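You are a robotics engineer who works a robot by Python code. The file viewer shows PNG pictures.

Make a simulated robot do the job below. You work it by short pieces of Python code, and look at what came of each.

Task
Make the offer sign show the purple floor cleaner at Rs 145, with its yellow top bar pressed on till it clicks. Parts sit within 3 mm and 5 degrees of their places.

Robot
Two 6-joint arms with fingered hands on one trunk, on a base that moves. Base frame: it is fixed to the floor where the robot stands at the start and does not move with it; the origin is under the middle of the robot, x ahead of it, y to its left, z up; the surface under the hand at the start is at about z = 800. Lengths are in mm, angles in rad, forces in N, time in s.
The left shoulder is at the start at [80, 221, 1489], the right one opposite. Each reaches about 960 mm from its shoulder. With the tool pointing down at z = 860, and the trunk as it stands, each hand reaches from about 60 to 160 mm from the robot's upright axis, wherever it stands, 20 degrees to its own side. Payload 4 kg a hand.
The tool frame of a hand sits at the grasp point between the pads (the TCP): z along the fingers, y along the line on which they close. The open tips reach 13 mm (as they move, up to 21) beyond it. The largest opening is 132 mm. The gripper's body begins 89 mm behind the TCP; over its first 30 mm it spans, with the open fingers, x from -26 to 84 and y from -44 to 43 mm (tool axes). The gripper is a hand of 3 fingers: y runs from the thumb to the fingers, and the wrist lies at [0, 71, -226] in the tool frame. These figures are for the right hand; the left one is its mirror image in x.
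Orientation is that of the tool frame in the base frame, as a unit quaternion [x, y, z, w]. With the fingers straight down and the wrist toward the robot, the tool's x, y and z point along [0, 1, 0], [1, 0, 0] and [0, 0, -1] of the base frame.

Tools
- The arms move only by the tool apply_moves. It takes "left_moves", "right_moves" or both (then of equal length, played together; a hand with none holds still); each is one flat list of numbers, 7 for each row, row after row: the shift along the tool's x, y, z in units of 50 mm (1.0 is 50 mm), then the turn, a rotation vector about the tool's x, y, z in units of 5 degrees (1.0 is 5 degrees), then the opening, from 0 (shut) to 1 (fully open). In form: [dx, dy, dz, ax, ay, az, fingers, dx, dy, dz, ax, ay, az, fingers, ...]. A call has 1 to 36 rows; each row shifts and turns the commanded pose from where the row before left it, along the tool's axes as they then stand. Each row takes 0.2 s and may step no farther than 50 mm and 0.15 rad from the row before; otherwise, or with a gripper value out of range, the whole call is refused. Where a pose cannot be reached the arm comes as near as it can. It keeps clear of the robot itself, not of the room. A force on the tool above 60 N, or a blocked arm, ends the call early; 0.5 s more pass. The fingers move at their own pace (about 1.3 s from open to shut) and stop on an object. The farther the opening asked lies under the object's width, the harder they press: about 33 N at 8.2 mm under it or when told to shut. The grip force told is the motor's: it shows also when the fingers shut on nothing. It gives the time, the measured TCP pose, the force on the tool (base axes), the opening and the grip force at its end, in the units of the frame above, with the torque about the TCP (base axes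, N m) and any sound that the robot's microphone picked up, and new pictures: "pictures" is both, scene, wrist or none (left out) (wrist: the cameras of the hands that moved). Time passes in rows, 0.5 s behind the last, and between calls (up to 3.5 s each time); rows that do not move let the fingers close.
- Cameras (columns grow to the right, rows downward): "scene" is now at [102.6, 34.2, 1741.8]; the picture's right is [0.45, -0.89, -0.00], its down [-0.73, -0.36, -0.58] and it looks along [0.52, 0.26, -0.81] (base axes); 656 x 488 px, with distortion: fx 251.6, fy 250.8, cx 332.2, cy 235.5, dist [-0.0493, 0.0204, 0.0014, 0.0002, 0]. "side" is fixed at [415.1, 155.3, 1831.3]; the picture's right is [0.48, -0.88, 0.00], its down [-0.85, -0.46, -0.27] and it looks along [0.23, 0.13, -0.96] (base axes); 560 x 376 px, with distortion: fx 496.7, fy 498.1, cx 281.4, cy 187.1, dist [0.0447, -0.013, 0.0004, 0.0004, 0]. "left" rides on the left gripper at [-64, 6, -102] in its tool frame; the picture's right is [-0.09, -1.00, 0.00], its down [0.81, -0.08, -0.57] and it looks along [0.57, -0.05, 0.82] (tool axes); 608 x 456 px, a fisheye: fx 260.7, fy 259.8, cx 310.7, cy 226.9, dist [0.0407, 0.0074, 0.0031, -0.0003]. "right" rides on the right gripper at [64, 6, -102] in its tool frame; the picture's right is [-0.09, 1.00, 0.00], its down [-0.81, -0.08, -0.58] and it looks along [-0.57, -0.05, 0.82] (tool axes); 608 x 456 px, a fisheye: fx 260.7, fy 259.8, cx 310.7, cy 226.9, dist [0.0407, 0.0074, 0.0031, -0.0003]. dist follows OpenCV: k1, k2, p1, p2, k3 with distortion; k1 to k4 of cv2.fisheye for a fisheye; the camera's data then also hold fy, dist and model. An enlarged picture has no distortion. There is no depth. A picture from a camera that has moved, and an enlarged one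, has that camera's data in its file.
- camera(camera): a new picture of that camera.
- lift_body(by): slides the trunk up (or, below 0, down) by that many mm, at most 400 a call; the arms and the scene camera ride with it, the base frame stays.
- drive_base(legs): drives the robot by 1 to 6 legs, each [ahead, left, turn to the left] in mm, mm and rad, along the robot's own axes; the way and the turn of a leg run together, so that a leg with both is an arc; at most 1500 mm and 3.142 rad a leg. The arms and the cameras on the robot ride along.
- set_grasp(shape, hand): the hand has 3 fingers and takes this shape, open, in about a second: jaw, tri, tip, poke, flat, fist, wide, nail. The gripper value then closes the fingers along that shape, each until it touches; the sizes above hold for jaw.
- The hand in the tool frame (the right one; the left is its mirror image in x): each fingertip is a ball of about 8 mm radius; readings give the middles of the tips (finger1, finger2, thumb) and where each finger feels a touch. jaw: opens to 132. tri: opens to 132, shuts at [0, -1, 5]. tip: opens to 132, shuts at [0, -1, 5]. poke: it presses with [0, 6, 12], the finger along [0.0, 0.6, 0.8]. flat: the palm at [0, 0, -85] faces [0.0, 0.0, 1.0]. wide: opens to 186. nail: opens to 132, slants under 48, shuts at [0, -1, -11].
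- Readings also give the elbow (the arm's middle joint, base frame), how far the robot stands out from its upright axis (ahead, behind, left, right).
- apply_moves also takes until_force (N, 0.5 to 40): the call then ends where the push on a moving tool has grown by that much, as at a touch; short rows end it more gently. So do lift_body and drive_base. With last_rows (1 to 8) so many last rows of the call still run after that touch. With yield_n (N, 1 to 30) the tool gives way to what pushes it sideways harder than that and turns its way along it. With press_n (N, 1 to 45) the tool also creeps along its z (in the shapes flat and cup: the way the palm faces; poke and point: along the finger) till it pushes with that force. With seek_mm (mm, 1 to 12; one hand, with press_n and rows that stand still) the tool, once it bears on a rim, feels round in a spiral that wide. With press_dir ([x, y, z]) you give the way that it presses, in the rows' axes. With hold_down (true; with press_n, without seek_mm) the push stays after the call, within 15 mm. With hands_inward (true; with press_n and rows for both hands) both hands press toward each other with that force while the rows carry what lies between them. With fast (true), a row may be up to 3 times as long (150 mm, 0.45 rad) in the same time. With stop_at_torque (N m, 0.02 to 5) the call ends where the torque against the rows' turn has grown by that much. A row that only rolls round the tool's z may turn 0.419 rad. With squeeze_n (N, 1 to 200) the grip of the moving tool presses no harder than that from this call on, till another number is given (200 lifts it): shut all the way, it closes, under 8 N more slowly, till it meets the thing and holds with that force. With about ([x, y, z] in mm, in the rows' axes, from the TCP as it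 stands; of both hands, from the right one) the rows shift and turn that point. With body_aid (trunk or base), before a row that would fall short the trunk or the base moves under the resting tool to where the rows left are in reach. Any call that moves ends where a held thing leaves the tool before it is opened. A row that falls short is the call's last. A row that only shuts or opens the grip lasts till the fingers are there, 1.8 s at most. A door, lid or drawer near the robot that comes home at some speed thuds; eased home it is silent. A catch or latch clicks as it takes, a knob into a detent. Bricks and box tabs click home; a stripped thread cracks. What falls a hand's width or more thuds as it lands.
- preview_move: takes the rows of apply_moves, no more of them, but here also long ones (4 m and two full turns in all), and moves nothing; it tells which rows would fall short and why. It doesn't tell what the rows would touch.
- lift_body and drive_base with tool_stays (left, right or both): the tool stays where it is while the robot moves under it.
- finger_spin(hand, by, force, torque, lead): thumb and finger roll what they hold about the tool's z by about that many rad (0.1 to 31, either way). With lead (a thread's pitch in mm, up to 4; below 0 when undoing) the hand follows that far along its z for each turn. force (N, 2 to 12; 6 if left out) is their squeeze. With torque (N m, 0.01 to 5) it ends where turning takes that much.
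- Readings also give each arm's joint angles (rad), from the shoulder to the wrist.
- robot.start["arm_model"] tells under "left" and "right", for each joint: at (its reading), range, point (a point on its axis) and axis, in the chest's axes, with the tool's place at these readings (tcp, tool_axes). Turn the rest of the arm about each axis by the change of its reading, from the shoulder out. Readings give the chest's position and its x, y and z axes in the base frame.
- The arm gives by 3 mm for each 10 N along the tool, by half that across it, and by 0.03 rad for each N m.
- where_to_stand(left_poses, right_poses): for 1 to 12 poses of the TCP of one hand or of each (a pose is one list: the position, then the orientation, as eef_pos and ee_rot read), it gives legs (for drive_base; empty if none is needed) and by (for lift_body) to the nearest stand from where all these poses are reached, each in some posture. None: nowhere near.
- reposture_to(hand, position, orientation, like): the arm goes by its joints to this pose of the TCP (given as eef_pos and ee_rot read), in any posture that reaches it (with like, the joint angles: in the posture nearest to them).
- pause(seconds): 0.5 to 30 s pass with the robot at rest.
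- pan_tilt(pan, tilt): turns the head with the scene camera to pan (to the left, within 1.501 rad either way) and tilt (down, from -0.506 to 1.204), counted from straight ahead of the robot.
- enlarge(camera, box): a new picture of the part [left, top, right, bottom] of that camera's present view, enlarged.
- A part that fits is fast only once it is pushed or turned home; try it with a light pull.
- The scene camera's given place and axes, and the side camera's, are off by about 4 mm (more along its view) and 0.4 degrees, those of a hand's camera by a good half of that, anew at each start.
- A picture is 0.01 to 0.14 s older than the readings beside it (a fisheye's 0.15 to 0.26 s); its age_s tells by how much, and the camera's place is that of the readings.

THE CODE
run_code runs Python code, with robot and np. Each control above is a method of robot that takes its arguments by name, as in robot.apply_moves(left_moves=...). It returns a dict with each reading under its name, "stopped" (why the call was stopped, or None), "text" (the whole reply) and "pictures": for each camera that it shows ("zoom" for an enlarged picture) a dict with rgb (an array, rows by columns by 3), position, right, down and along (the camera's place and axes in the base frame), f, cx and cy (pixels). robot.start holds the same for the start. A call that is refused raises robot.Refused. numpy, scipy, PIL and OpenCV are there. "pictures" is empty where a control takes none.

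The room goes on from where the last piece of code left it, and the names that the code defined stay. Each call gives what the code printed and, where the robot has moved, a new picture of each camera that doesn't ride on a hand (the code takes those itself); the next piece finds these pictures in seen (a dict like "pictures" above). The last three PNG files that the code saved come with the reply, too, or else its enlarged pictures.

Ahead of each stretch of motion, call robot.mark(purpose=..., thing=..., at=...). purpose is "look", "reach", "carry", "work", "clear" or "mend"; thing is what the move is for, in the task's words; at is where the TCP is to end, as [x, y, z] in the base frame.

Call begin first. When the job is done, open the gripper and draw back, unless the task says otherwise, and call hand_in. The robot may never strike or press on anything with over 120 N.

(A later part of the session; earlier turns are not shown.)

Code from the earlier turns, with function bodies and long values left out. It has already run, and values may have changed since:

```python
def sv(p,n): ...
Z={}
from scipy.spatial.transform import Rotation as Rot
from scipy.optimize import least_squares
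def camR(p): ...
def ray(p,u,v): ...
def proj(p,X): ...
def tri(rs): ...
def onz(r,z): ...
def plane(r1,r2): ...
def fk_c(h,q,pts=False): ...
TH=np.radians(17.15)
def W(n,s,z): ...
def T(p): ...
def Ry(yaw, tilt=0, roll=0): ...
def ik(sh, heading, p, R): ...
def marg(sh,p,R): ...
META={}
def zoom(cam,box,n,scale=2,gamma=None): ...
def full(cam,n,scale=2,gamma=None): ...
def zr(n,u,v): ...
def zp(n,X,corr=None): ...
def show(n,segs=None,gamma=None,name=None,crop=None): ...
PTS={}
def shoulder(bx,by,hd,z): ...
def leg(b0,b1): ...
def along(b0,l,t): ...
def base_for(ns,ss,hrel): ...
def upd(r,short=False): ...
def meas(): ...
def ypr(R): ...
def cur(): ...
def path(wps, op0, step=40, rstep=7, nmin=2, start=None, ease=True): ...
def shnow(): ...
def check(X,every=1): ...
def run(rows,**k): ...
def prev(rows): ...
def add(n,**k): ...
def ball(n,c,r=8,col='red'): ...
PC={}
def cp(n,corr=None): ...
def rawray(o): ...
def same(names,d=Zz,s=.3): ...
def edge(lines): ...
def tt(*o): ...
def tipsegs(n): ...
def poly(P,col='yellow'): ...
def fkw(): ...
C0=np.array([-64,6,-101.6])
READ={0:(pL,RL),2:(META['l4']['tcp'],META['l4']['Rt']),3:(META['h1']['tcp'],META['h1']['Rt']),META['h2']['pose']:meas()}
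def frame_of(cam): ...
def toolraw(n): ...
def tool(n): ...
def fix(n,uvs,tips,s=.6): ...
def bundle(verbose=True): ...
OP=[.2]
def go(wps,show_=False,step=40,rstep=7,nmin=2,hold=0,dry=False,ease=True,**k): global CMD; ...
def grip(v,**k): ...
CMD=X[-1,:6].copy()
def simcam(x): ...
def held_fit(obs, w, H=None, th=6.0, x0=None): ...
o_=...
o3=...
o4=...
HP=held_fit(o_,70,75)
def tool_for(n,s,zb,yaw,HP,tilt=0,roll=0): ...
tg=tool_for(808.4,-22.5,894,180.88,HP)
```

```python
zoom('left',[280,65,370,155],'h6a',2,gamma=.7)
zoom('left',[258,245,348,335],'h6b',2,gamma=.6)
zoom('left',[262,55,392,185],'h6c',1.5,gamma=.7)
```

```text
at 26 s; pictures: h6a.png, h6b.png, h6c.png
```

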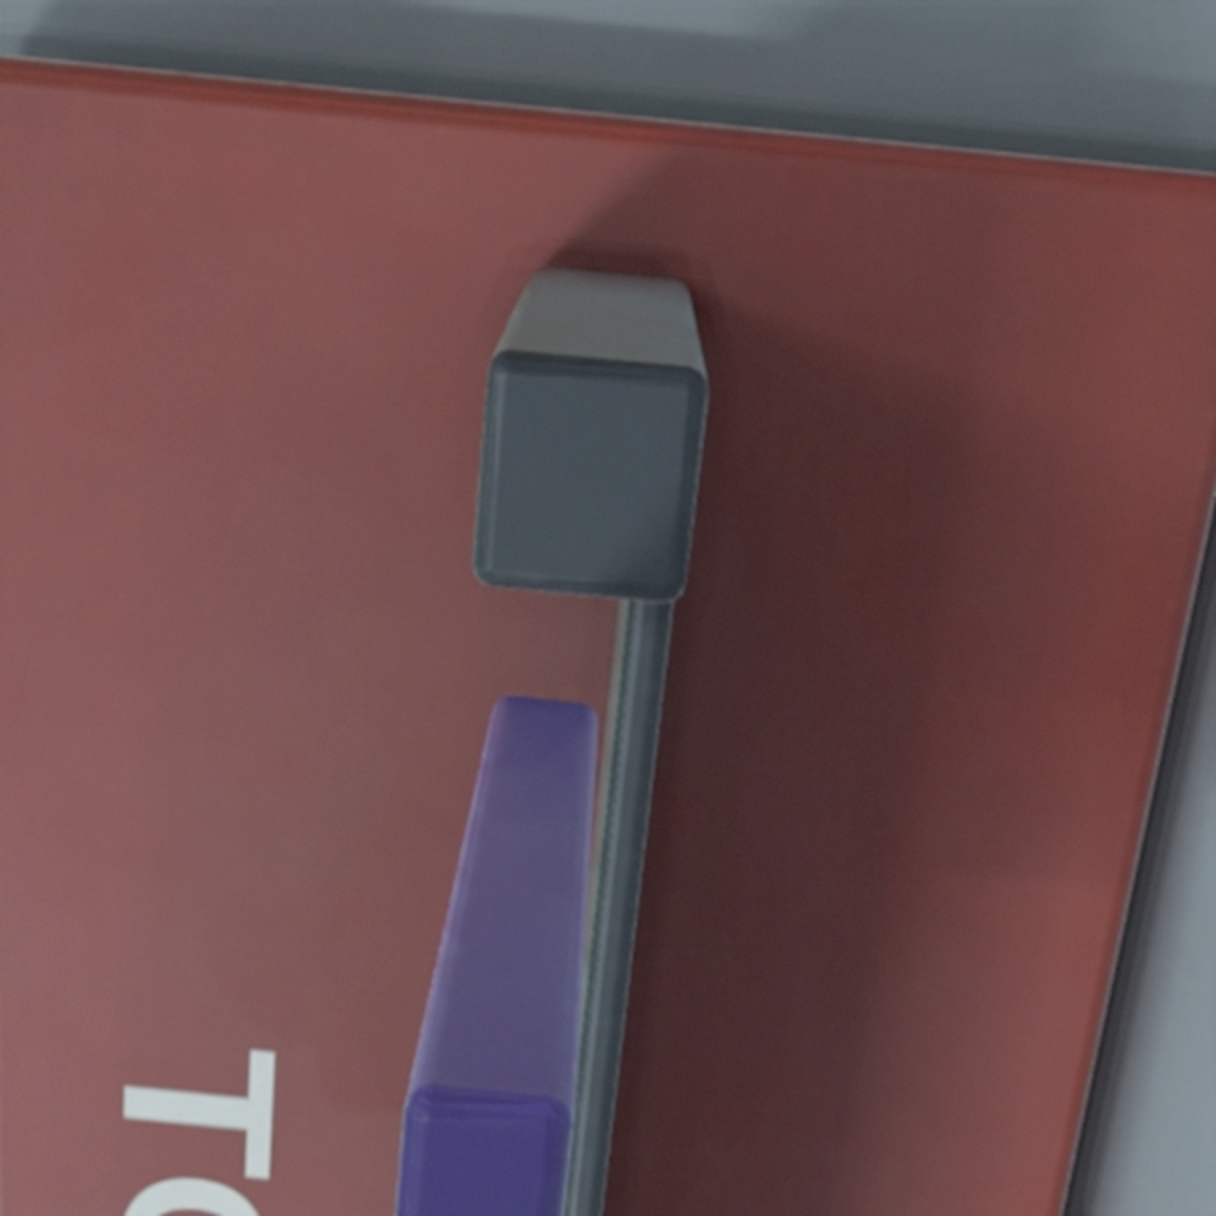

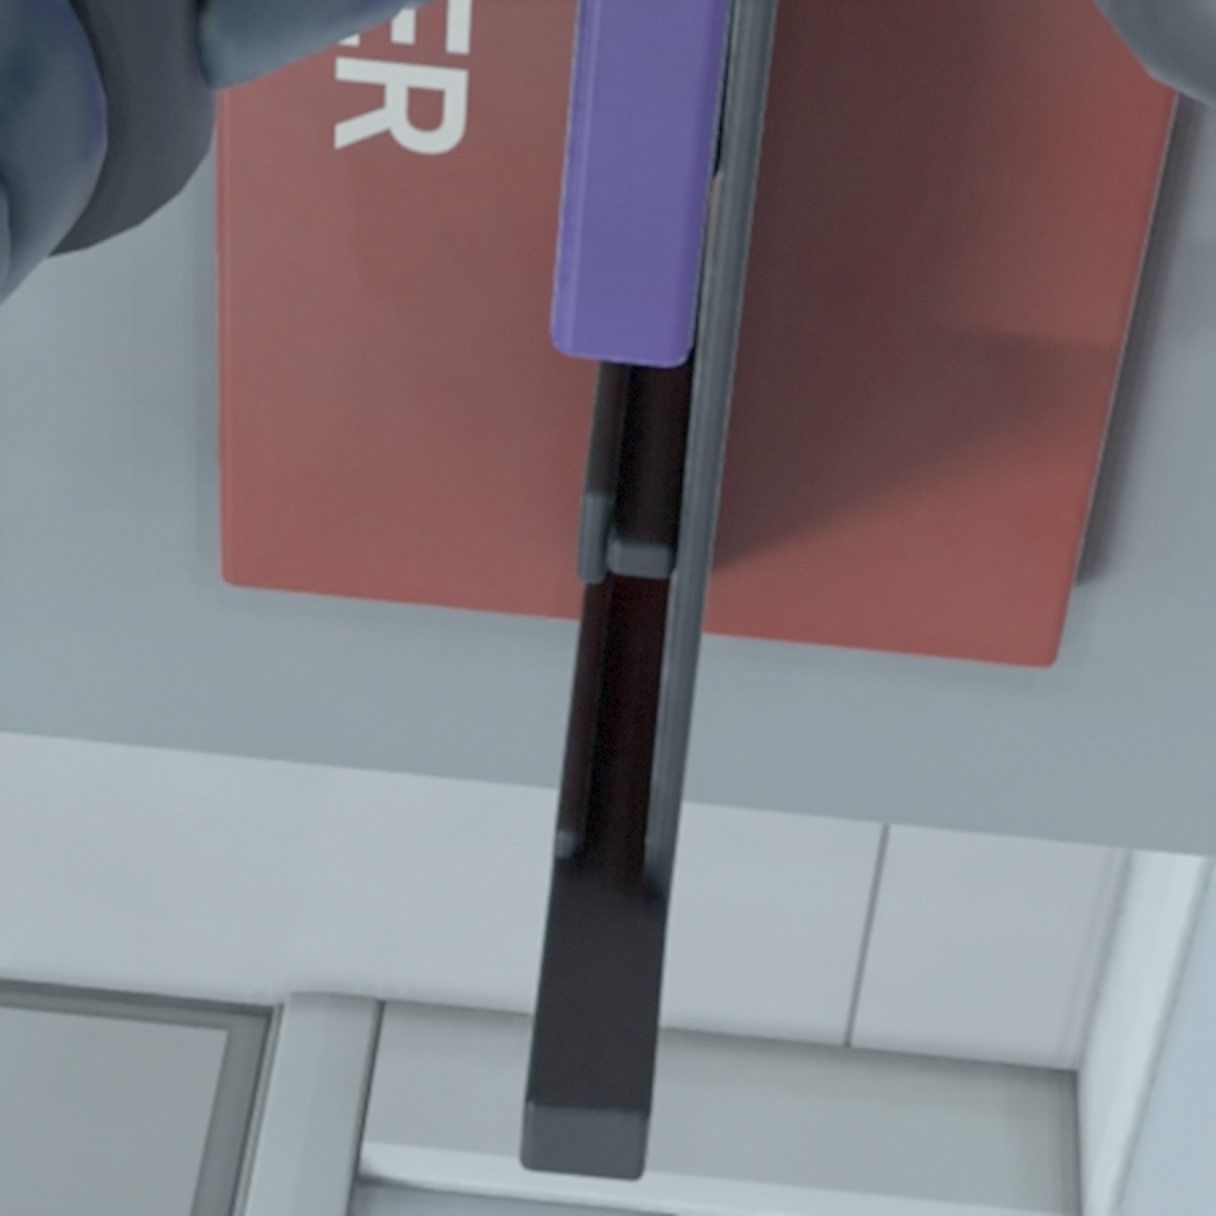

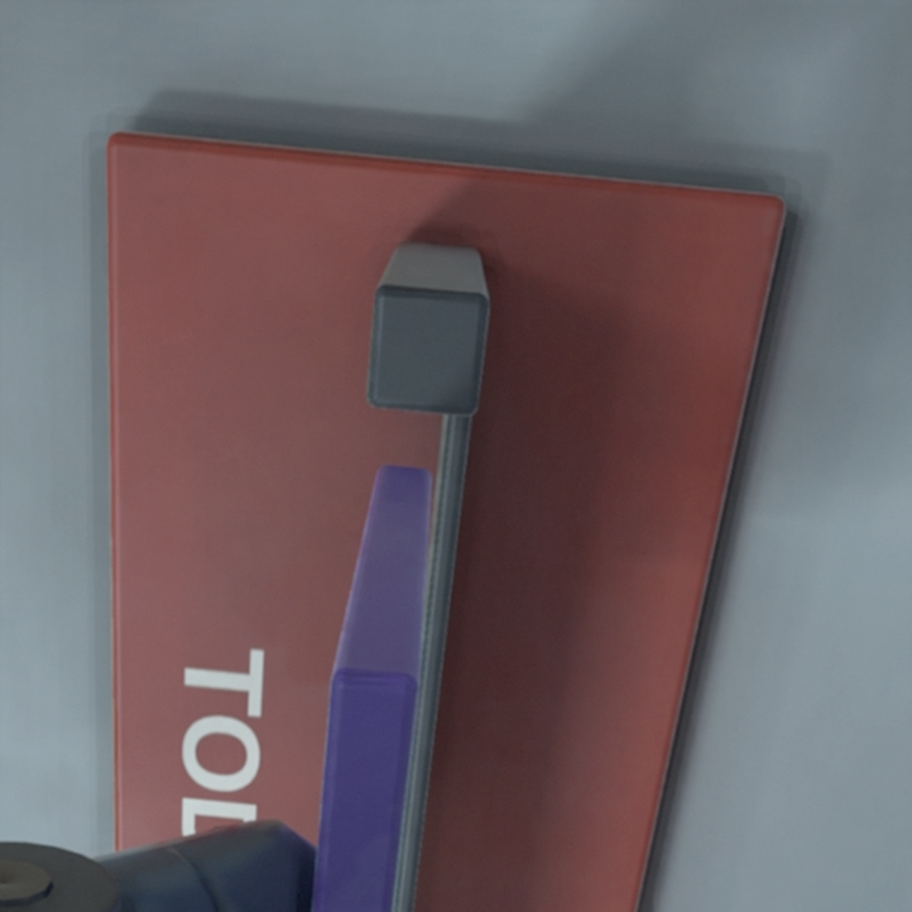

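```python
add('h6a',lpost_fl=(492,351),lpost_bl=(709,369),lpost_fr=(474,583),lpost_br=(684,602),lpost_bot_l=(538,266),Ttl=(275,1051))
add('h6b',Rtail=(333,149),base_fr=(223,584),base_br=(1055,668),rpost_fl=(527,1101),rpost_bl=(649,1110),rpost_fr=(520,1169),rpost_br=(642,1180))
add('h6c',base_fl=(110,140),base_bl=(784,205))
add('da',rpost_fr=(968,290),rpost_br=(975,221)); add('ra',rpost_fr=(655,967),rpost_br=(765,925))
same(['lpost_fl','lpost_fr','lpost_bl','lpost_br','rpost_fl','rpost_fr','rpost_bl','rpost_br'],s=.5)
bundle(['lpost','rpost','base','lip','Ttl','Rtail','F1'])
p,R=tool('h6a'); print(T(p),ypr(R))
o6=[('h6a',497,696,(-1,1,1)),('h6a',598,705,(-1,-1,1)),('h6a',409,1089,(-1,1,0)),('h6a',571,1100,(-1,-1,0)),('h6b',551,355,(1,1,0)),('h6b',690,368,(1,-1,0))]
held_fit(o6,70); HP=held_fit(o6,70,75)
pl=np.mean([PTS['lpost_'+k] for k in ['fl','fr','bl','br']],0); pr_=np.mean([PTS['rpost_'+k] for k in ['fl','fr','bl','br']],0)
SO=(pl+pr_)/2; d=pl-pr_; SYAW=np.degrees(np.arctan2(-T(d)[0],T(d)[1])); print('sign centre',T(SO),'yaw',SYAW,'post dist',np.linalg.norm(d))
def SR(): return Rot.from_euler('z',TH+np.radians(SYAW)).as_matrix()
def toS(X): return (np.asarray(X)-SO)@SR()
def frS(a,b,c): return SO+SR()@np.array([a,b,c],float)
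for k in PTS:
    if k[:3] in('lpo','rpo','lip','bas'): print(k,toS(PTS[k]).round(2))
def part_in_sign(n,HP,w):
    p,R=tool(n); t,Rh,H=HP
    for nm,c in [('bot near',(-w/2,0,H)),('bot far',(w/2,0,H)),('bot mid',(0,0,H)),('top mid',(0,0,0))]: print(nm,toS(p+R@(t+Rh@np.array(c))).round(2))
part_in_sign('h6a',HP,70)
def ata(n,u,v,z):
    return toS(onz(zr(n,u,v),SO[2]+z)).round(2)
print('back plate top',[ata('h6a',*uv,-23.5) for uv in [(621,605),(672,610),(573,1150),(607,1200)]])
print('far',[ata('h6b',*uv,-26.5) for uv in [(579,575),(604,578),(608,560),(673,565),(708,560),(585,495)]])
```

```text
left [-1.671 -1.445 -2.709] [-0.205 -0.084  0.493]
right [-1.14   0.273 -1.815] [-0.092 -0.12  -0.1  ]
side [ 2.371 -1.857  3.053] [-0.464 -0.228 -0.051]
scene [1.594 0.527 0.515] [ 0.115 -0.09  -0.175]
Rtail [ 774.4 -194.2  811.9] [0.27, 0.09, 0.47, 0.44, 0.96, 0.06]
F1bl [ 773.5 -143.9  811.8] [0.4, 0.24, 0.23, 0.46]
F1tl [ 787.1 -143.9  811.9] [1.3, 0.16, 0.51, 0.96]
Ttl [785.8 -37.3 811.8] [0.27, 0.46, 0.38, 0.37, 0.1]
rpost_bl [ 817.7 -243.9  887.2] [0.27, 0.09, 0.18, 0.3, 0.39]
rpost_fl [ 806.4 -244.   887.3] [0.36, 0.29, 0.19, 0.87, 0.17]
lip1_bl [ 804.5 -139.8  811.3] [0.13, 0.18, 0.11, 0.22, 0.28]
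lip1_br [ 804.2 -151.9  811.7] [0.36, 0.2, 0.22, 0.64, 0.11]
lip2_bl [ 804.9 -190.   811.7] [0.3, 0.17, 0.34, 0.06]
lip2_br [ 804.9 -202.3  811.9] [0.33, 0.2, 0.34, 0.1]
rpost_bot_l [ 805.6 -240.1  811.7] [0.15, 0.15, 0.18, 0.1]
rpost_bot_r [ 805.9 -255.5  811.6] [0.46, 0.19, 0.24, 0.33]
lpost_bot_r [802.3   9.3 811.8] [0.12, 0.12]
lpost_bot_l [802.4  24.4 810.8] [0.18, 0.68, 0.55]
lpost_bl [814.1  24.7 887.5] [0.26, 0.24, 0.21]
lpost_br [814.1  13.7 887.1] [0.63, 0.21, 0.65]
lpost_fr [802.4  13.4 887.1] [0.27, 0.24, 0.42]
lpost_fl [802.2  24.4 887.3] [0.41, 0.28, 0.28]
base_br [ 862.  -264.8  809.7] [0.11, 0.08, 0.56, 0.56]
base_fr [ 763.1 -266.3  810. ] [0.24, 0.61, 0.25, 0.34]
base_bl [857.7  35.1 810.4] [0.57, 0.59, 0.27, 0.42]
base_fl [758.8  32.9 810.4] [0.17, 0.39, 0.16, 0.37]
rpost_fr [ 806.4 -255.3  887.4] [0.2, 0.09, 0.14]
rpost_br [ 818.3 -255.3  887.1] [0.1, 0.09, 0.01]
[807.389 -27.325 964.221] [-179.435    3.382   -0.019]
top centre [-1.1   0.18 -5.96] rot [3.41 0.33 0.09] H,th [77.11  5.83] bottom centre [-0.66 -4.41 71.01] cost 1.2
top centre [-1.22  0.19 -6.22] rot [3.42 0.1  0.09] H,th [75.   5.8] bottom centre [-1.09 -4.29 68.65] cost 1.3
sign centre [ 810.182 -115.288  887.246] yaw 0.8549355324284434 post dist 268.70567292798376
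rpost_bl [   5.59 -128.71   -0.05]
rpost_fl [  -5.72 -128.6     0.07]
lip1_bl [ -6.05 -24.46 -75.97]
lip1_br [ -6.5  -36.56 -75.52]
lip2_bl [ -6.41 -74.6  -75.56]
lip2_br [ -6.58 -86.89 -75.38]
rpost_bot_l [  -6.43 -124.77  -75.51]
rpost_bot_r [  -6.4  -140.15  -75.66]
lpost_bot_r [ -6.05 124.67 -75.42]
lpost_bot_l [ -5.7  139.83 -76.43]
lpost_bl [  6.01 139.94   0.21]
lpost_br [  5.81 128.9   -0.17]
lpost_fr [ -5.87 128.75  -0.12]
lpost_fl [ -5.94 139.81   0.08]
base_br [  49.58 -150.29  -77.57]
base_fr [ -49.3  -150.27  -77.26]
base_bl [ 49.74 149.66 -76.89]
base_fl [-49.2  148.94 -76.86]
rpost_fr [  -5.85 -139.96    0.14]
rpost_br [   5.99 -140.14   -0.16]
bot near [ -1.02 124.11   8.15]
bot far [-1.48 54.11  8.25]
bot mid [-1.25 89.11  8.2 ]
top mid [-1.29 89.22 83.2 ]
back plate top [array([  2.92, 124.55, -23.5 ]), array([  6.29, 124.55, -23.5 ]), array([  3.7 ,  88.51, -23.5 ]), array([  6.6 ,  85.09, -23.5 ])]
far [array([ -5.86, -84.46, -26.5 ]), array([ -3.48, -84.52, -26.5 ]), array([ -3.26, -81.98, -26.5 ]), array([  2.87, -81.76, -26.5 ]), array([  6.08, -80.59, -26.5 ]), array([ -5.92, -73.52, -26.5 ])]
at 26 s; pictures: none, as the robot has not moved
```

```python
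def delta(n,HP,a,b,c,tilt=0):
    # command pose that brings the held part's bottom centre to (a,b,c) in the sign frame, upright; from picture n taken at the present CMD
    p,R=tool(n); now=np.r_[T(p),ypr(R)]; now[3]+=360*round((CMD[3]-now[3])/360)
    tg=tool_for(*T(frS(a,b,c)),180+SYAW,HP,tilt); return CMD+tg-now
t1_=delta('h6a',HP,0,92.0,3.5); t2_=delta('h6a',HP,0,92.3,-21); print(t1_-CMD,t2_-CMD)
r=go([tuple(t1_)+(0,),tuple(t2_)+(0,)],step=5,until_force=3)
zoom('left',[280,75,370,165],'h7a',2,gamma=.7)
zoom('left',[258,255,348,360],'h7b',2,gamma=.6)
```

```text
[ 1.256  2.81  -4.697  0.381  0.037 -0.083] [  1.252   3.11  -29.197   0.381   0.037  -0.083]
stopped: None | t 27.8 | TCP nsz [810.6 -23.7 933.6] | F nsz [-0.6  0.3 -1.3] tq [-0.02 -0.04  0.02] | gap 3.5 grip 14.9
  axes nsz x [ 0.022 -1.     0.001] y [-0.998 -0.022  0.059] z [-0.059 -0.002 -0.998] q [1.08, 0.007, 0.0, 1.607, 0.326, -1.054, 2.581] chest [322.6, -266.1, 1561.9]
   left_touch [[-11.8, 3.4, 4.2], [12.0, 3.2, 3.6], [0.1, -3.2, 4.2]]
   left joints allow a turn about the tool's z of [1.745, -0.175]
  cmd [809.5 -20.1 934.1 181.4   3.4  -0. ] read [ 810.6  -23.7  933.6 -178.8    3.4    0. ]
at 28 s; pictures: scene, side, h7a.png, h7b.png
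```

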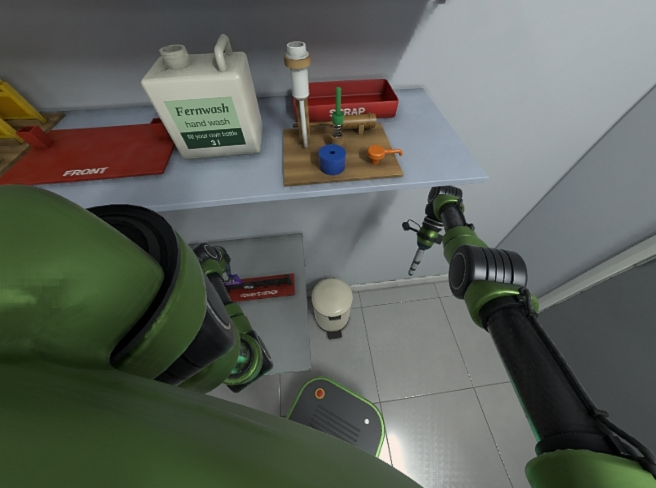

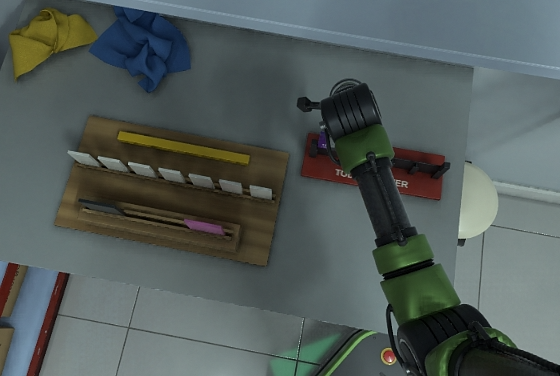

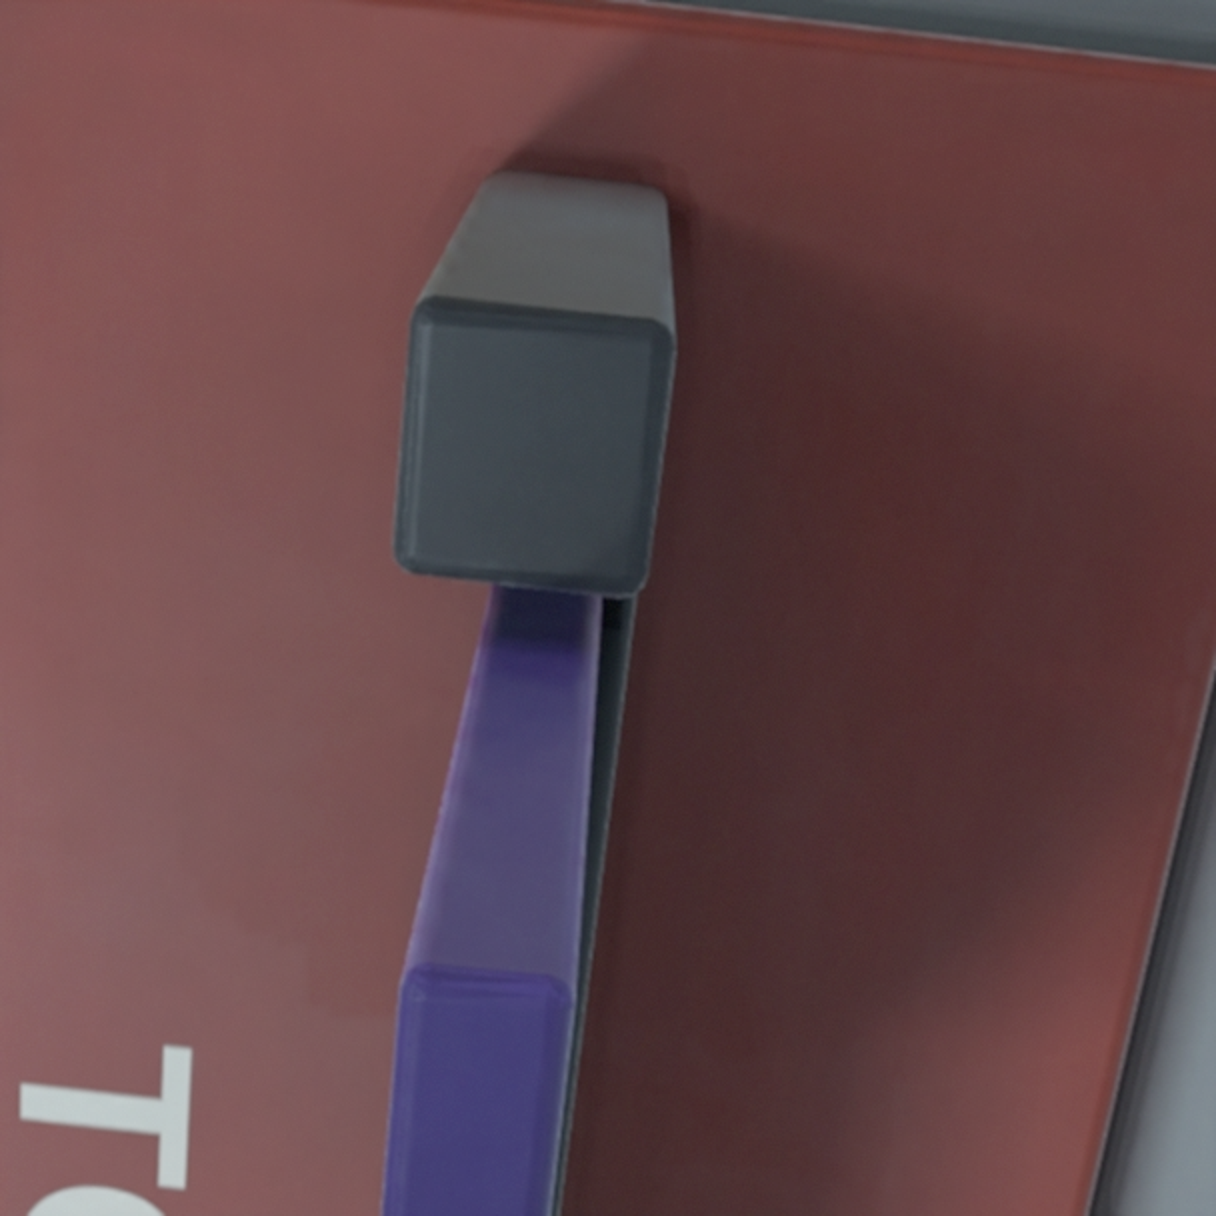

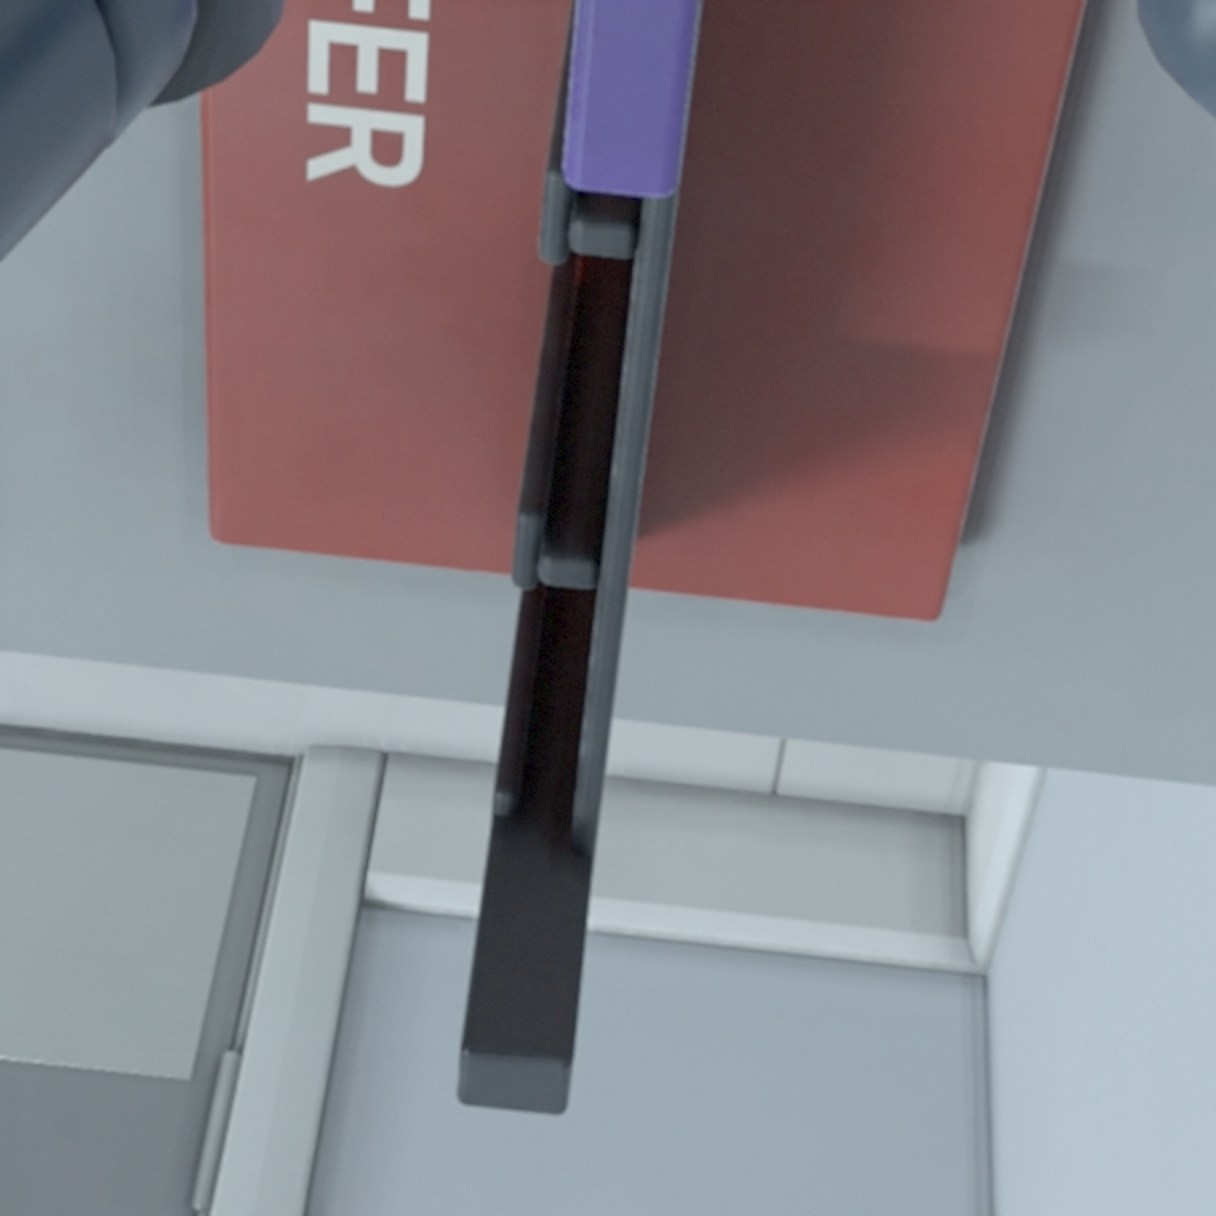

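```python
def locate(obs,sig=.2):
    # obs: (image,u,v,point name or world point); all from one pose
    n0=obs[0][0]; key=('left',META[n0]['pose']); pt,Rt=READ[key[1]]
    mu=.5*np.r_[pt+Rt@C0-Z[n0]['position'],Rot.from_matrix(Rt@META[n0]['F'].T).as_rotvec()]
    def res(e):
        PC[key]=e; r=[]
        for n,u,v,k in obs:
            X=PTS[k] if isinstance(k,str) else k; o,d=zr(n,u,v); r+=list(np.cross(X-o,d)/sig)
        return np.r_[r,(e-mu)/([.9]*3+[.0015]*3)]
    s=least_squares(res,mu,x_scale=[1]*3+[.002]*3,loss='soft_l1'); res(s.x)
    print('locate shift',T(s.x[:3]).round(2),np.degrees(T(s.x[3:])).round(2),'res',[round(float(np.linalg.norm(s.fun[3*i:3*i+3])*sig),2) for i in range(len(obs))])
    p,R=tool(n0); print('tool',T(p).round(2),ypr(R).round(2),'cmd',CMD.round(2))
locate([('h7a',415,298,'lpost_fl'),('h7a',676,322,'lpost_bl'),('h7a',393,572,'lpost_fr'),('h7a',645,598,'lpost_br'),('h7a',192,1048,'Ttl'),('h7b',306,180,'Rtail'),('h7b',211,541,'base_fr'),('h7b',941,621,'base_br'),('h7b',463,1047,'rpost_fl'),('h7b',574,1056,'rpost_bl'),('h7b',457,1104,'rpost_fr'),('h7b',565,1114,'rpost_br')])
part_in_sign('h7a',HP,70)
def part_segs(n,HP,w,th=6,col='yellow'):
    p,R=tool(n); t,Rh,H=HP; C={(i,j,k):p+R@(t+Rh@np.array([i*w/2,j*th/2,k*H])) for i in(-1,1) for j in(-1,1) for k in(0,1)}
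    return [(C[a],C[b],col) for a in C for b in C if a<b and sum(x!=y for x,y in zip(a,b))==1]
show('h7a',part_segs('h7a',HP,70),gamma=.7,crop=(250,450,800,1216),name='o1')
```

```text
locate shift [-0.84  0.12  1.18] [0.04 0.01 0.23] res [0.22, 0.32, 0.44, 0.65, 0.07, 0.15, 0.41, 0.55, 0.23, 0.71, 0.13, 0.06]
tool [810.15 -25.21 935.15] [-178.73    3.44    0.12] cmd [809.54 -20.14 934.09 181.35   3.4   -0.04]
bot near [  1.26 126.01 -21.02]
bot far [  1.67  56.02 -20.74]
bot mid [  1.46  91.02 -20.88]
top mid [ 1.49 91.31 54.12]
at 28 s; pictures: o1.png
```

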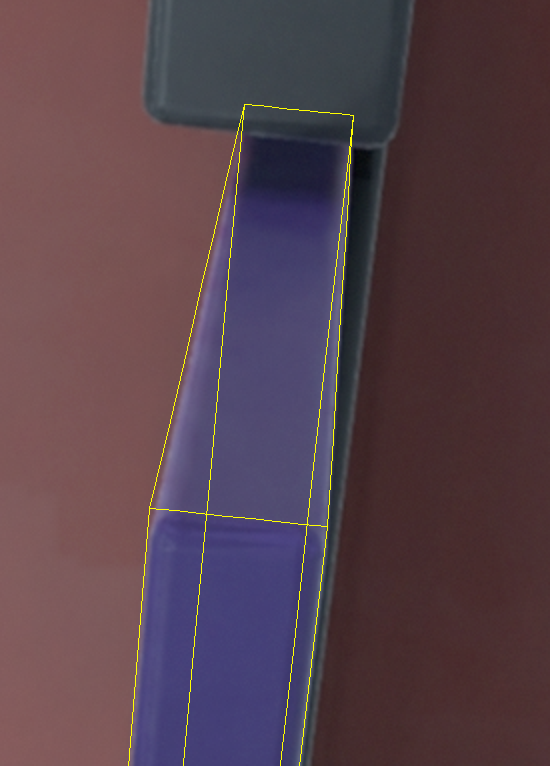

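```python
t1_=delta('h7a',HP,-0.1,92.6,-22); print(t1_-CMD)
r=go([tuple(t1_)+(0,)],step=5,nmin=1,until_force=3)
zoom('left',[280,75,370,165],'h8a',1.5,gamma=.7)
zoom('left',[258,255,348,360],'h8b',1.5,gamma=.6)
```

```text
[-1.614  1.29  -1.123 -0.326 -0.022 -0.227]
stopped: None | t 28.5 | TCP nsz [807.5 -22.  932.4] | F nsz [ 0.4 -0.3 -0.8] tq [-0.   -0.01 -0.01] | gap 3.5 grip 15.0
  axes nsz x [ 0.02  -1.    -0.007] y [-0.998 -0.021  0.059] z [-0.059  0.005 -0.998] q [1.08, 0.002, 0.0, 1.611, 0.319, -1.049, 2.578] chest [322.6, -266.2, 1561.9]
   left_touch [[-12.6, 2.5, 4.7], [11.7, 2.6, 5.1], [0.8, -3.3, 3.6]]
   left joints allow a turn about the tool's z of [1.745, -0.175]
  cmd [807.9 -18.8 933.  181.    3.4  -0.3] read [ 807.5  -22.   932.4 -178.8    3.4   -0.4]
at 28 s; pictures: scene, side, h8a.png, h8b.png
```

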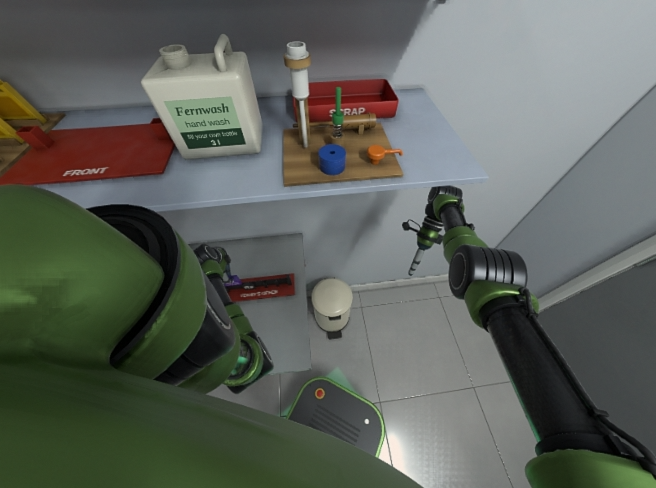

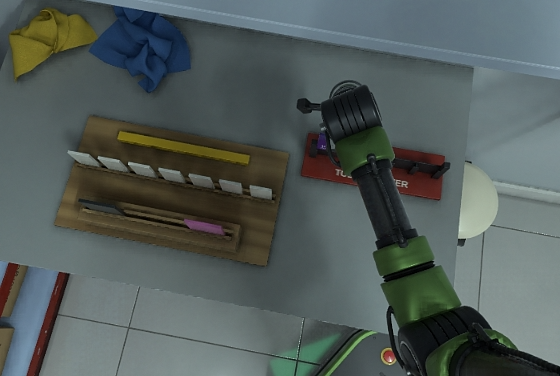

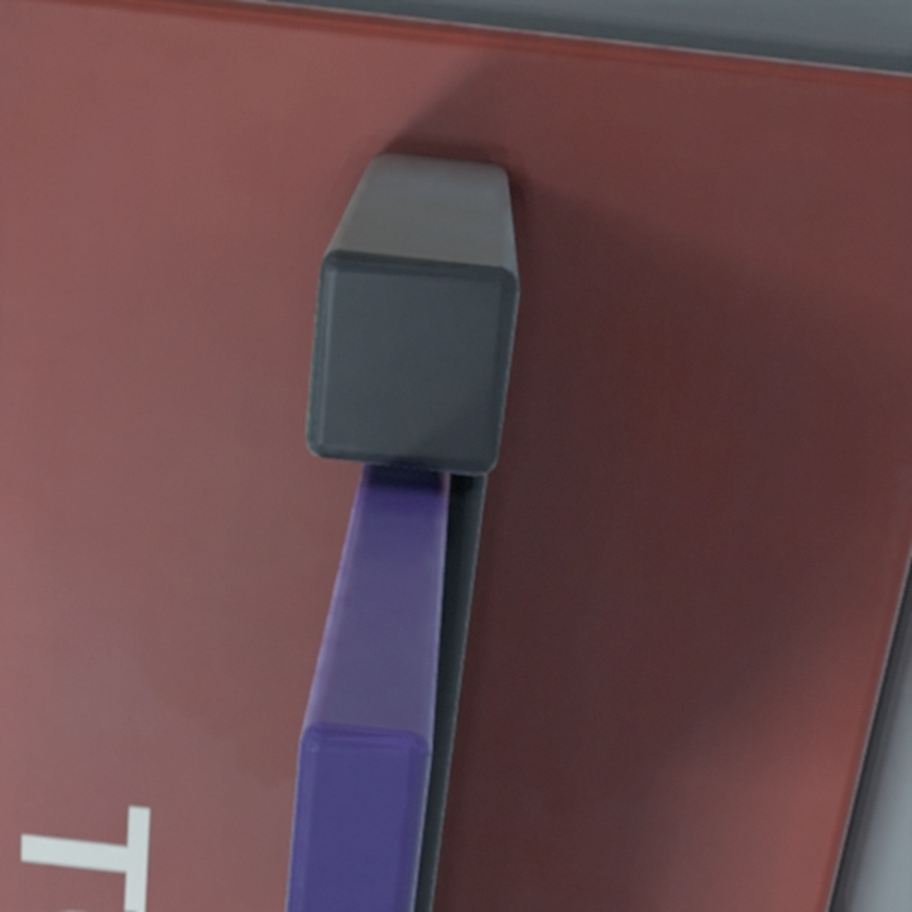

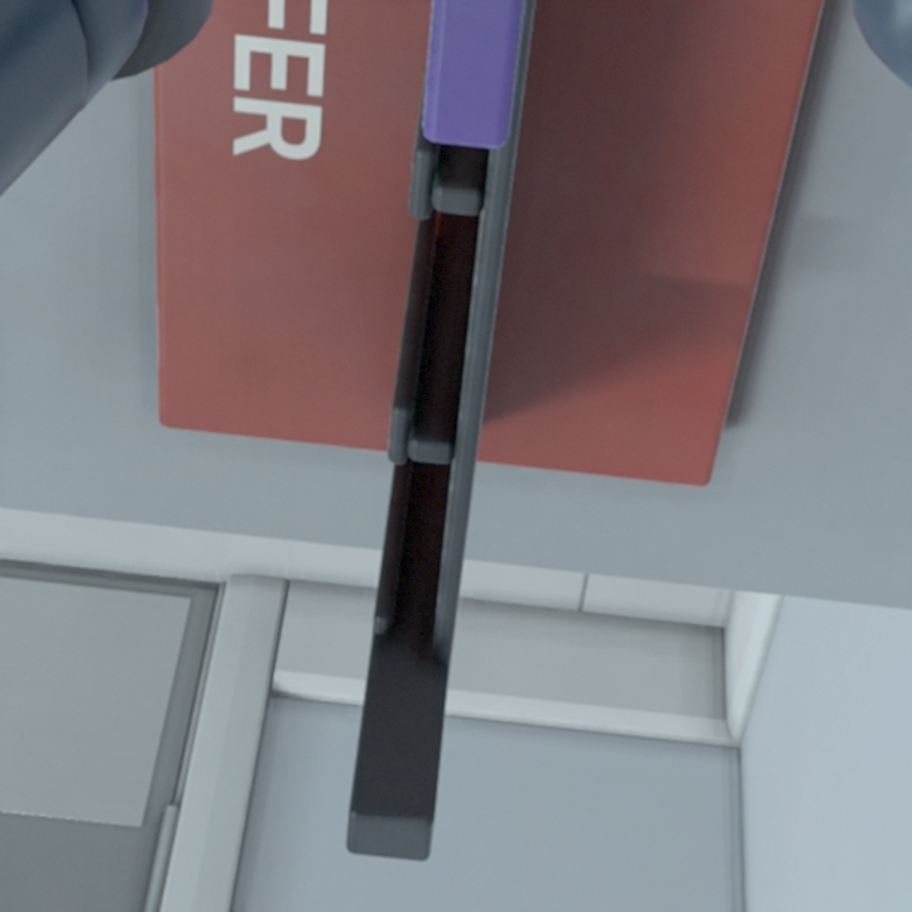

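```python
locate([('h8a',324,252,'lpost_fl'),('h8a',520,270,'lpost_bl'),('h8a',306,456,'lpost_fr'),('h8a',496,475,'lpost_br'),('h8a',151,809,'Ttl'),('h8b',232,155,'Rtail'),('h8b',160,426,'base_fr'),('h8b',710,487,'base_br'),('h8b',350,813,'rpost_fl'),('h8b',434,819,'rpost_bl'),('h8b',346,853,'rpost_fr'),('h8b',428,861,'rpost_br')])
part_in_sign('h8a',HP,70)
print('back plate rear edge',ata('h8a',486,480,-24),ata('h8a',438,900,-24),ata('h8b',533,10,-24),ata('h8b',490,410,-24))
```

```text
locate shift [ 0.99  1.21 -0.25] [-0.03 -0.07  0.23] res [0.18, 0.28, 0.5, 0.64, 0.1, 0.23, 0.36, 0.56, 0.18, 0.59, 0.18, 0.08]
tool [809.16 -24.25 933.92] [-178.69    3.45   -0.32] cmd [807.92 -18.85 932.97 181.02   3.38  -0.27]
bot near [  0.25 127.51 -21.97]
bot far [  0.68  57.51 -22.23]
bot mid [  0.47  92.51 -22.1 ]
top mid [ 0.51 92.23 52.9 ]
back plate rear edge [  6.27 123.64 -24.  ] [  6.73  90.96 -24.  ] [  6.16   3.77 -24.  ] [  7.22 -67.77 -24.  ]
at 28 s; pictures: none, as the robot has not moved
```

```python
def slide(da,db,depths,op=0,**k):
    # straight descent from CMD; small sideways trim in the first row
    global CMD
    R=Ry(*CMD[3:6]); rows=[]; z0=0
    for i,z in enumerate(depths):
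        d=SR()@np.array([da,db,0])*(i==0)+np.array([0,0,-(z-z0)]); z0=z
        rows.append(np.r_[R.T@d/50,0,0,0,op])
    before=cur(); r=run(rows,**k)
    if r['stopped']: CMD=CMD+np.r_[cur()[:3]-before[:3],0,0,0]
    else: CMD=CMD+np.r_[T(SR()@np.array([da,db,-depths[-1]])),0,0,0]
    print('  went',(cur()[:3]-before[:3]).round(1)); return r
r=slide(-0.4,0,[1,3,5,8,12,17,22,27,32,37,42,47,50,52,54,55.5],until_force=3)
print(r['text'][:300])
zoom('left',[262,75,392,205],'h9a',1.5,gamma=.7)
```

```text
stopped: stopped in row 16 (left hand): the force on the tool changed by as much as was asked; the commanded pose now lies on the row's line, as far along as the tool got | t 32.3 | TCP nsz [807.3 -21.4 880.2] | F nsz [-0.2 -3.   1.7] tq [-0.02  0.04 -0.02] | gap 3.5 grip 15.3
  axes nsz x [ 0.02  -1.    -0.007] y [-0.998 -0.021  0.059] z [-0.059  0.005 -0.998] q [1.082, 0.026, 0.0, 1.429, 0.356, -0.902, 2.513] chest [322.6, -266.5, 1561.9]
   left_touch [[-11.0, 2.2, 3.8], [12.0, 3.8, 4.0], [0.2, -2.9, 3.3]]
   left joints allow a turn about the tool's z of [5.76, -0.175]
   stopped in row 16 (left hand) the force on the tool changed by as much as was asked; the commanded pose now lies on the row's line, as far along as the tool got
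  went [ -0.2   0.6 -52.2]
time_s: 32.3
left_eef_pos: [777.7, 217.6, 880.2]
left_ee_rot: [0.81, -0.585, -0.02, 0.022]
left_ft_force: [0.7, -2.9, 1.7]
left_ft_torque: [-0.03, 0.03, -0.02]
left_finger_gap: 3.5
left_finger_force: 15.3
left_shape: jaw
left_fingertips: [[-12.2, 8.4, 4.9], [12.2, 7.7, 4.4], [0.1, -10.1, 3.0]]
left_
at 32 s; pictures: scene, side, h9a.png
```

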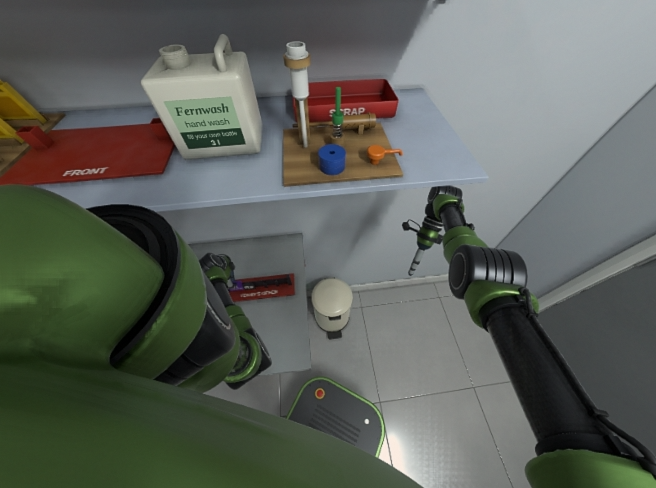

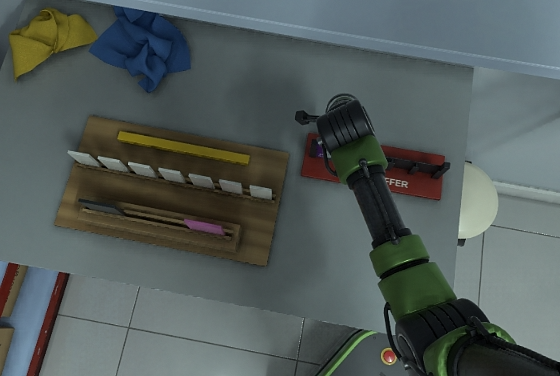

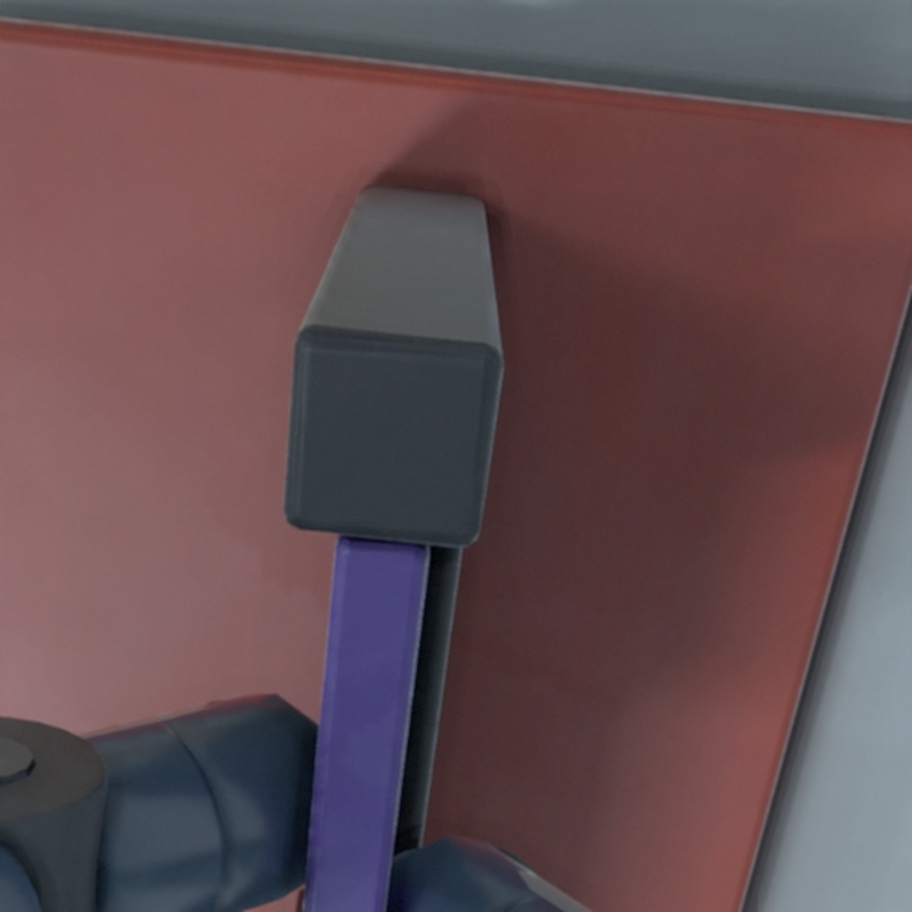

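```python
TS={k:np.mean([T(PTS[k+c]) for c in ['lf','ln','rf','rn' if k+'rn' in PTS else 'r']],0) for k in ['t2','t4','t6']}; print(TS)
BAR=np.mean([T(PTS['bar_'+c]) for c in ['lf','ln','rf','rn']],0); print(BAR)
SL={'p1':-5.6,'p2':-55.6,'p3':-105.6,'bp':0}
def mg(sh,x):
    q,m=ik(sh,0,W(*x[:3]),Ry(*x[3:])); return min((m-2)/150,2.007-abs(q[5]),abs(q[5])-.25,(2.97-abs(q[6]))/2)
need={k:[(v[0],v[1],v[2]-5.7,0,3.4),(v[0],v[1],v[2]+12,0,3.4)] for k,v in TS.items()}
for k,b in SL.items(): need[k]=[tuple(T(frS(0,b,c)))+(-179.1,3.4 if k!='bp' else 0) for c in (-6,75 if k!='bp' else 40)]
need['bar0']=[(BAR[0],BAR[1],822,0,0),(BAR[0],BAR[1],840,0,0)]
sh,hd=shnow(); print(T(sh),{k:round(min(mg(sh,x) for x in v),2) for k,v in need.items()})
best=[]
for ns in range(400,521,20):
  for ss in range(-120,61,10):
    M={k:np.array([min(mg(W(ns,ss,z),x) for x in need[k]) for z in range(1450,1586,10)]) for k in ['t2','t4','p1','p2','p3','bp','bar0']}
    one=np.min(list(M.values()),0); best.append((one.max(),ns,ss,1450+10*int(one.argmax()),{k:round(float(v[one.argmax()]),2) for k,v in M.items()}))
best.sort(key=lambda b:-b[0])
for b in best[:6]: print(b)
for ns in (420,440,460,480):
    print([b for b in best if b[1]==ns][0])
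```

```text
{'t2': array([691.735, 416.897, 882.78 ]), 't4': array([692.197, 292.913, 883.08 ]), 't6': array([692.655, 168.78 , 882.883])}
[765.073 292.926 823.536]
[ 414.72  -210.808 1559.9  ] {'t2': np.float64(-0.83), 't4': np.float64(-0.24), 't6': np.float64(0.2), 'p1': np.float64(0.05), 'p2': np.float64(-0.03), 'p3': np.float64(-0.06), 'bp': np.float64(0.08), 'bar0': np.float64(-0.76)}
(np.float64(0.17912330241675312), 520, -10, 1580, {'t2': 0.28, 't4': 0.18, 'p1': 0.18, 'p2': 0.26, 'p3': 0.33, 'bp': 0.22, 'bar0': 0.2})
(np.float64(0.16888897964207938), 520, 0, 1580, {'t2': 0.32, 't4': 0.17, 'p1': 0.2, 'p2': 0.28, 'p3': 0.34, 'bp': 0.24, 'bar0': 0.23})
(np.float64(0.16446402158355977), 520, -20, 1580, {'t2': 0.23, 't4': 0.19, 'p1': 0.16, 'p2': 0.25, 'p3': 0.31, 'bp': 0.2, 'bar0': 0.17})
(np.float64(0.1588867928839537), 520, 10, 1580, {'t2': 0.31, 't4': 0.16, 'p1': 0.22, 'p2': 0.29, 'p3': 0.35, 'bp': 0.26, 'bar0': 0.26})
(np.float64(0.15342240785066208), 500, 0, 1580, {'t2': 0.27, 't4': 0.15, 'p1': 0.18, 'p2': 0.26, 'p3': 0.32, 'bp': 0.22, 'bar0': 0.16})
(np.float64(0.1490890360884456), 520, 20, 1580, {'t2': 0.29, 't4': 0.15, 'p1': 0.24, 'p2': 0.3, 'p3': 0.36, 'bp': 0.28, 'bar0': 0.24})
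(np.float64(0.03854456076748658), 420, 50, 1570, {'t2': 0.21, 't4': 0.04, 'p1': 0.19, 'p2': 0.25, 'p3': 0.3, 'bp': 0.22, 'bar0': 0.06})
(np.float64(0.07073455681376539), 440, 50, 1580, {'t2': 0.24, 't4': 0.07, 'p1': 0.21, 'p2': 0.27, 'p3': 0.32, 'bp': 0.25, 'bar0': 0.08})
(np.float64(0.098882997655382), 460, 30, 1580, {'t2': 0.27, 't4': 0.1, 'p1': 0.2, 'p2': 0.26, 'p3': 0.31, 'bp': 0.23, 'bar0': 0.11})
(np.float64(0.12629658217039302), 480, 10, 1580, {'t2': 0.26, 't4': 0.13, 'p1': 0.18, 'p2': 0.25, 'p3': 0.31, 'bp': 0.22, 'bar0': 0.13})
at 32 s; pictures: none, as the robot has not moved
```

```python
c=CMD.copy(); print(c)
WP=[(c[0],c[1],915,c[3],3.4,0,.25),(803,25,945,135,10,0,.25),(785,95,950,80,24,0,.25),(745,150,940,35,22,0,.25),(692.7,168.8,906,0.3,3.4,0,.22)]
OP[0]=.25
rows=go(WP,dry=True,step=35,rstep=8)
OP[0]=0
```

```text
[807.688 -18.249 880.771 181.024   3.376  -0.27 ]
[808. -18. 881. 181.   3.  -0.] [ 1.1   0.03  1.42  0.36 -0.91  2.5 ] 128
[808. -18. 916. 181.   3.   0.] [ 1.1   0.01  1.54  0.34 -1.01  2.54] 154
[807. -13. 930. 175.   4.   0.] [ 1.12  0.03  1.57  0.4  -1.11  2.42] 159
[806.   0. 939. 160.   6.   0.] [ 1.16  0.09  1.53  0.48 -1.28  2.16] 152
[804.  16. 943. 144.   9.   0.] [ 1.18  0.15  1.48  0.52 -1.45  1.89] 140
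[802.  31. 946. 130.  11.   0.] [ 1.19  0.19  1.43  0.5  -1.58  1.67] 130
[799.  46. 948. 118.  15.   0.] [ 1.19  0.22  1.4   0.44 -1.68  1.48] 124
[796.  62. 949. 105.  19.   0.] [ 1.19  0.23  1.4   0.35 -1.74  1.27] 123
[791.  78. 950.  93.  22.   0.] [ 1.2   0.22  1.41  0.26 -1.79  1.04] 125
[785.  94. 950.  81.  24.   0.] [ 1.23  0.21  1.42  0.2  -1.83  0.79] 128
[777. 111. 949.  68.  24.   0.] [ 1.28  0.21  1.41  0.14 -1.88  0.51] 126
[766. 129. 946.  55.  23.   0.] [ 1.34  0.22  1.39  0.06 -1.9   0.21] 122
[753. 144. 943.  42.  23.   0.] [ 1.39  0.24  1.36 -0.03 -1.91 -0.09] 116
[739. 154. 938.  30.  21.   0.] [ 1.43  0.25  1.33 -0.11 -1.9  -0.35] 110
[723. 161. 928.  18.  16.   0.] [ 1.45  0.29  1.24 -0.22 -1.89 -0.59] 94
[705. 167. 915.   7.   9.   0.] [ 1.45  0.35  1.12 -0.37 -1.87 -0.78] 73
[693. 169. 906.   0.   3.   0.] [ 1.43  0.38  1.03 -0.48 -1.84 -0.87] 60
32 rows
every row is in reach
left fingertips at the last pose, as now bent (base frame): [[624.0, 355.0, 902.0], [617.0, 378.0, 902.0], [604.0, 361.0, 903.0]]
at 32 s; pictures: scene, side
```

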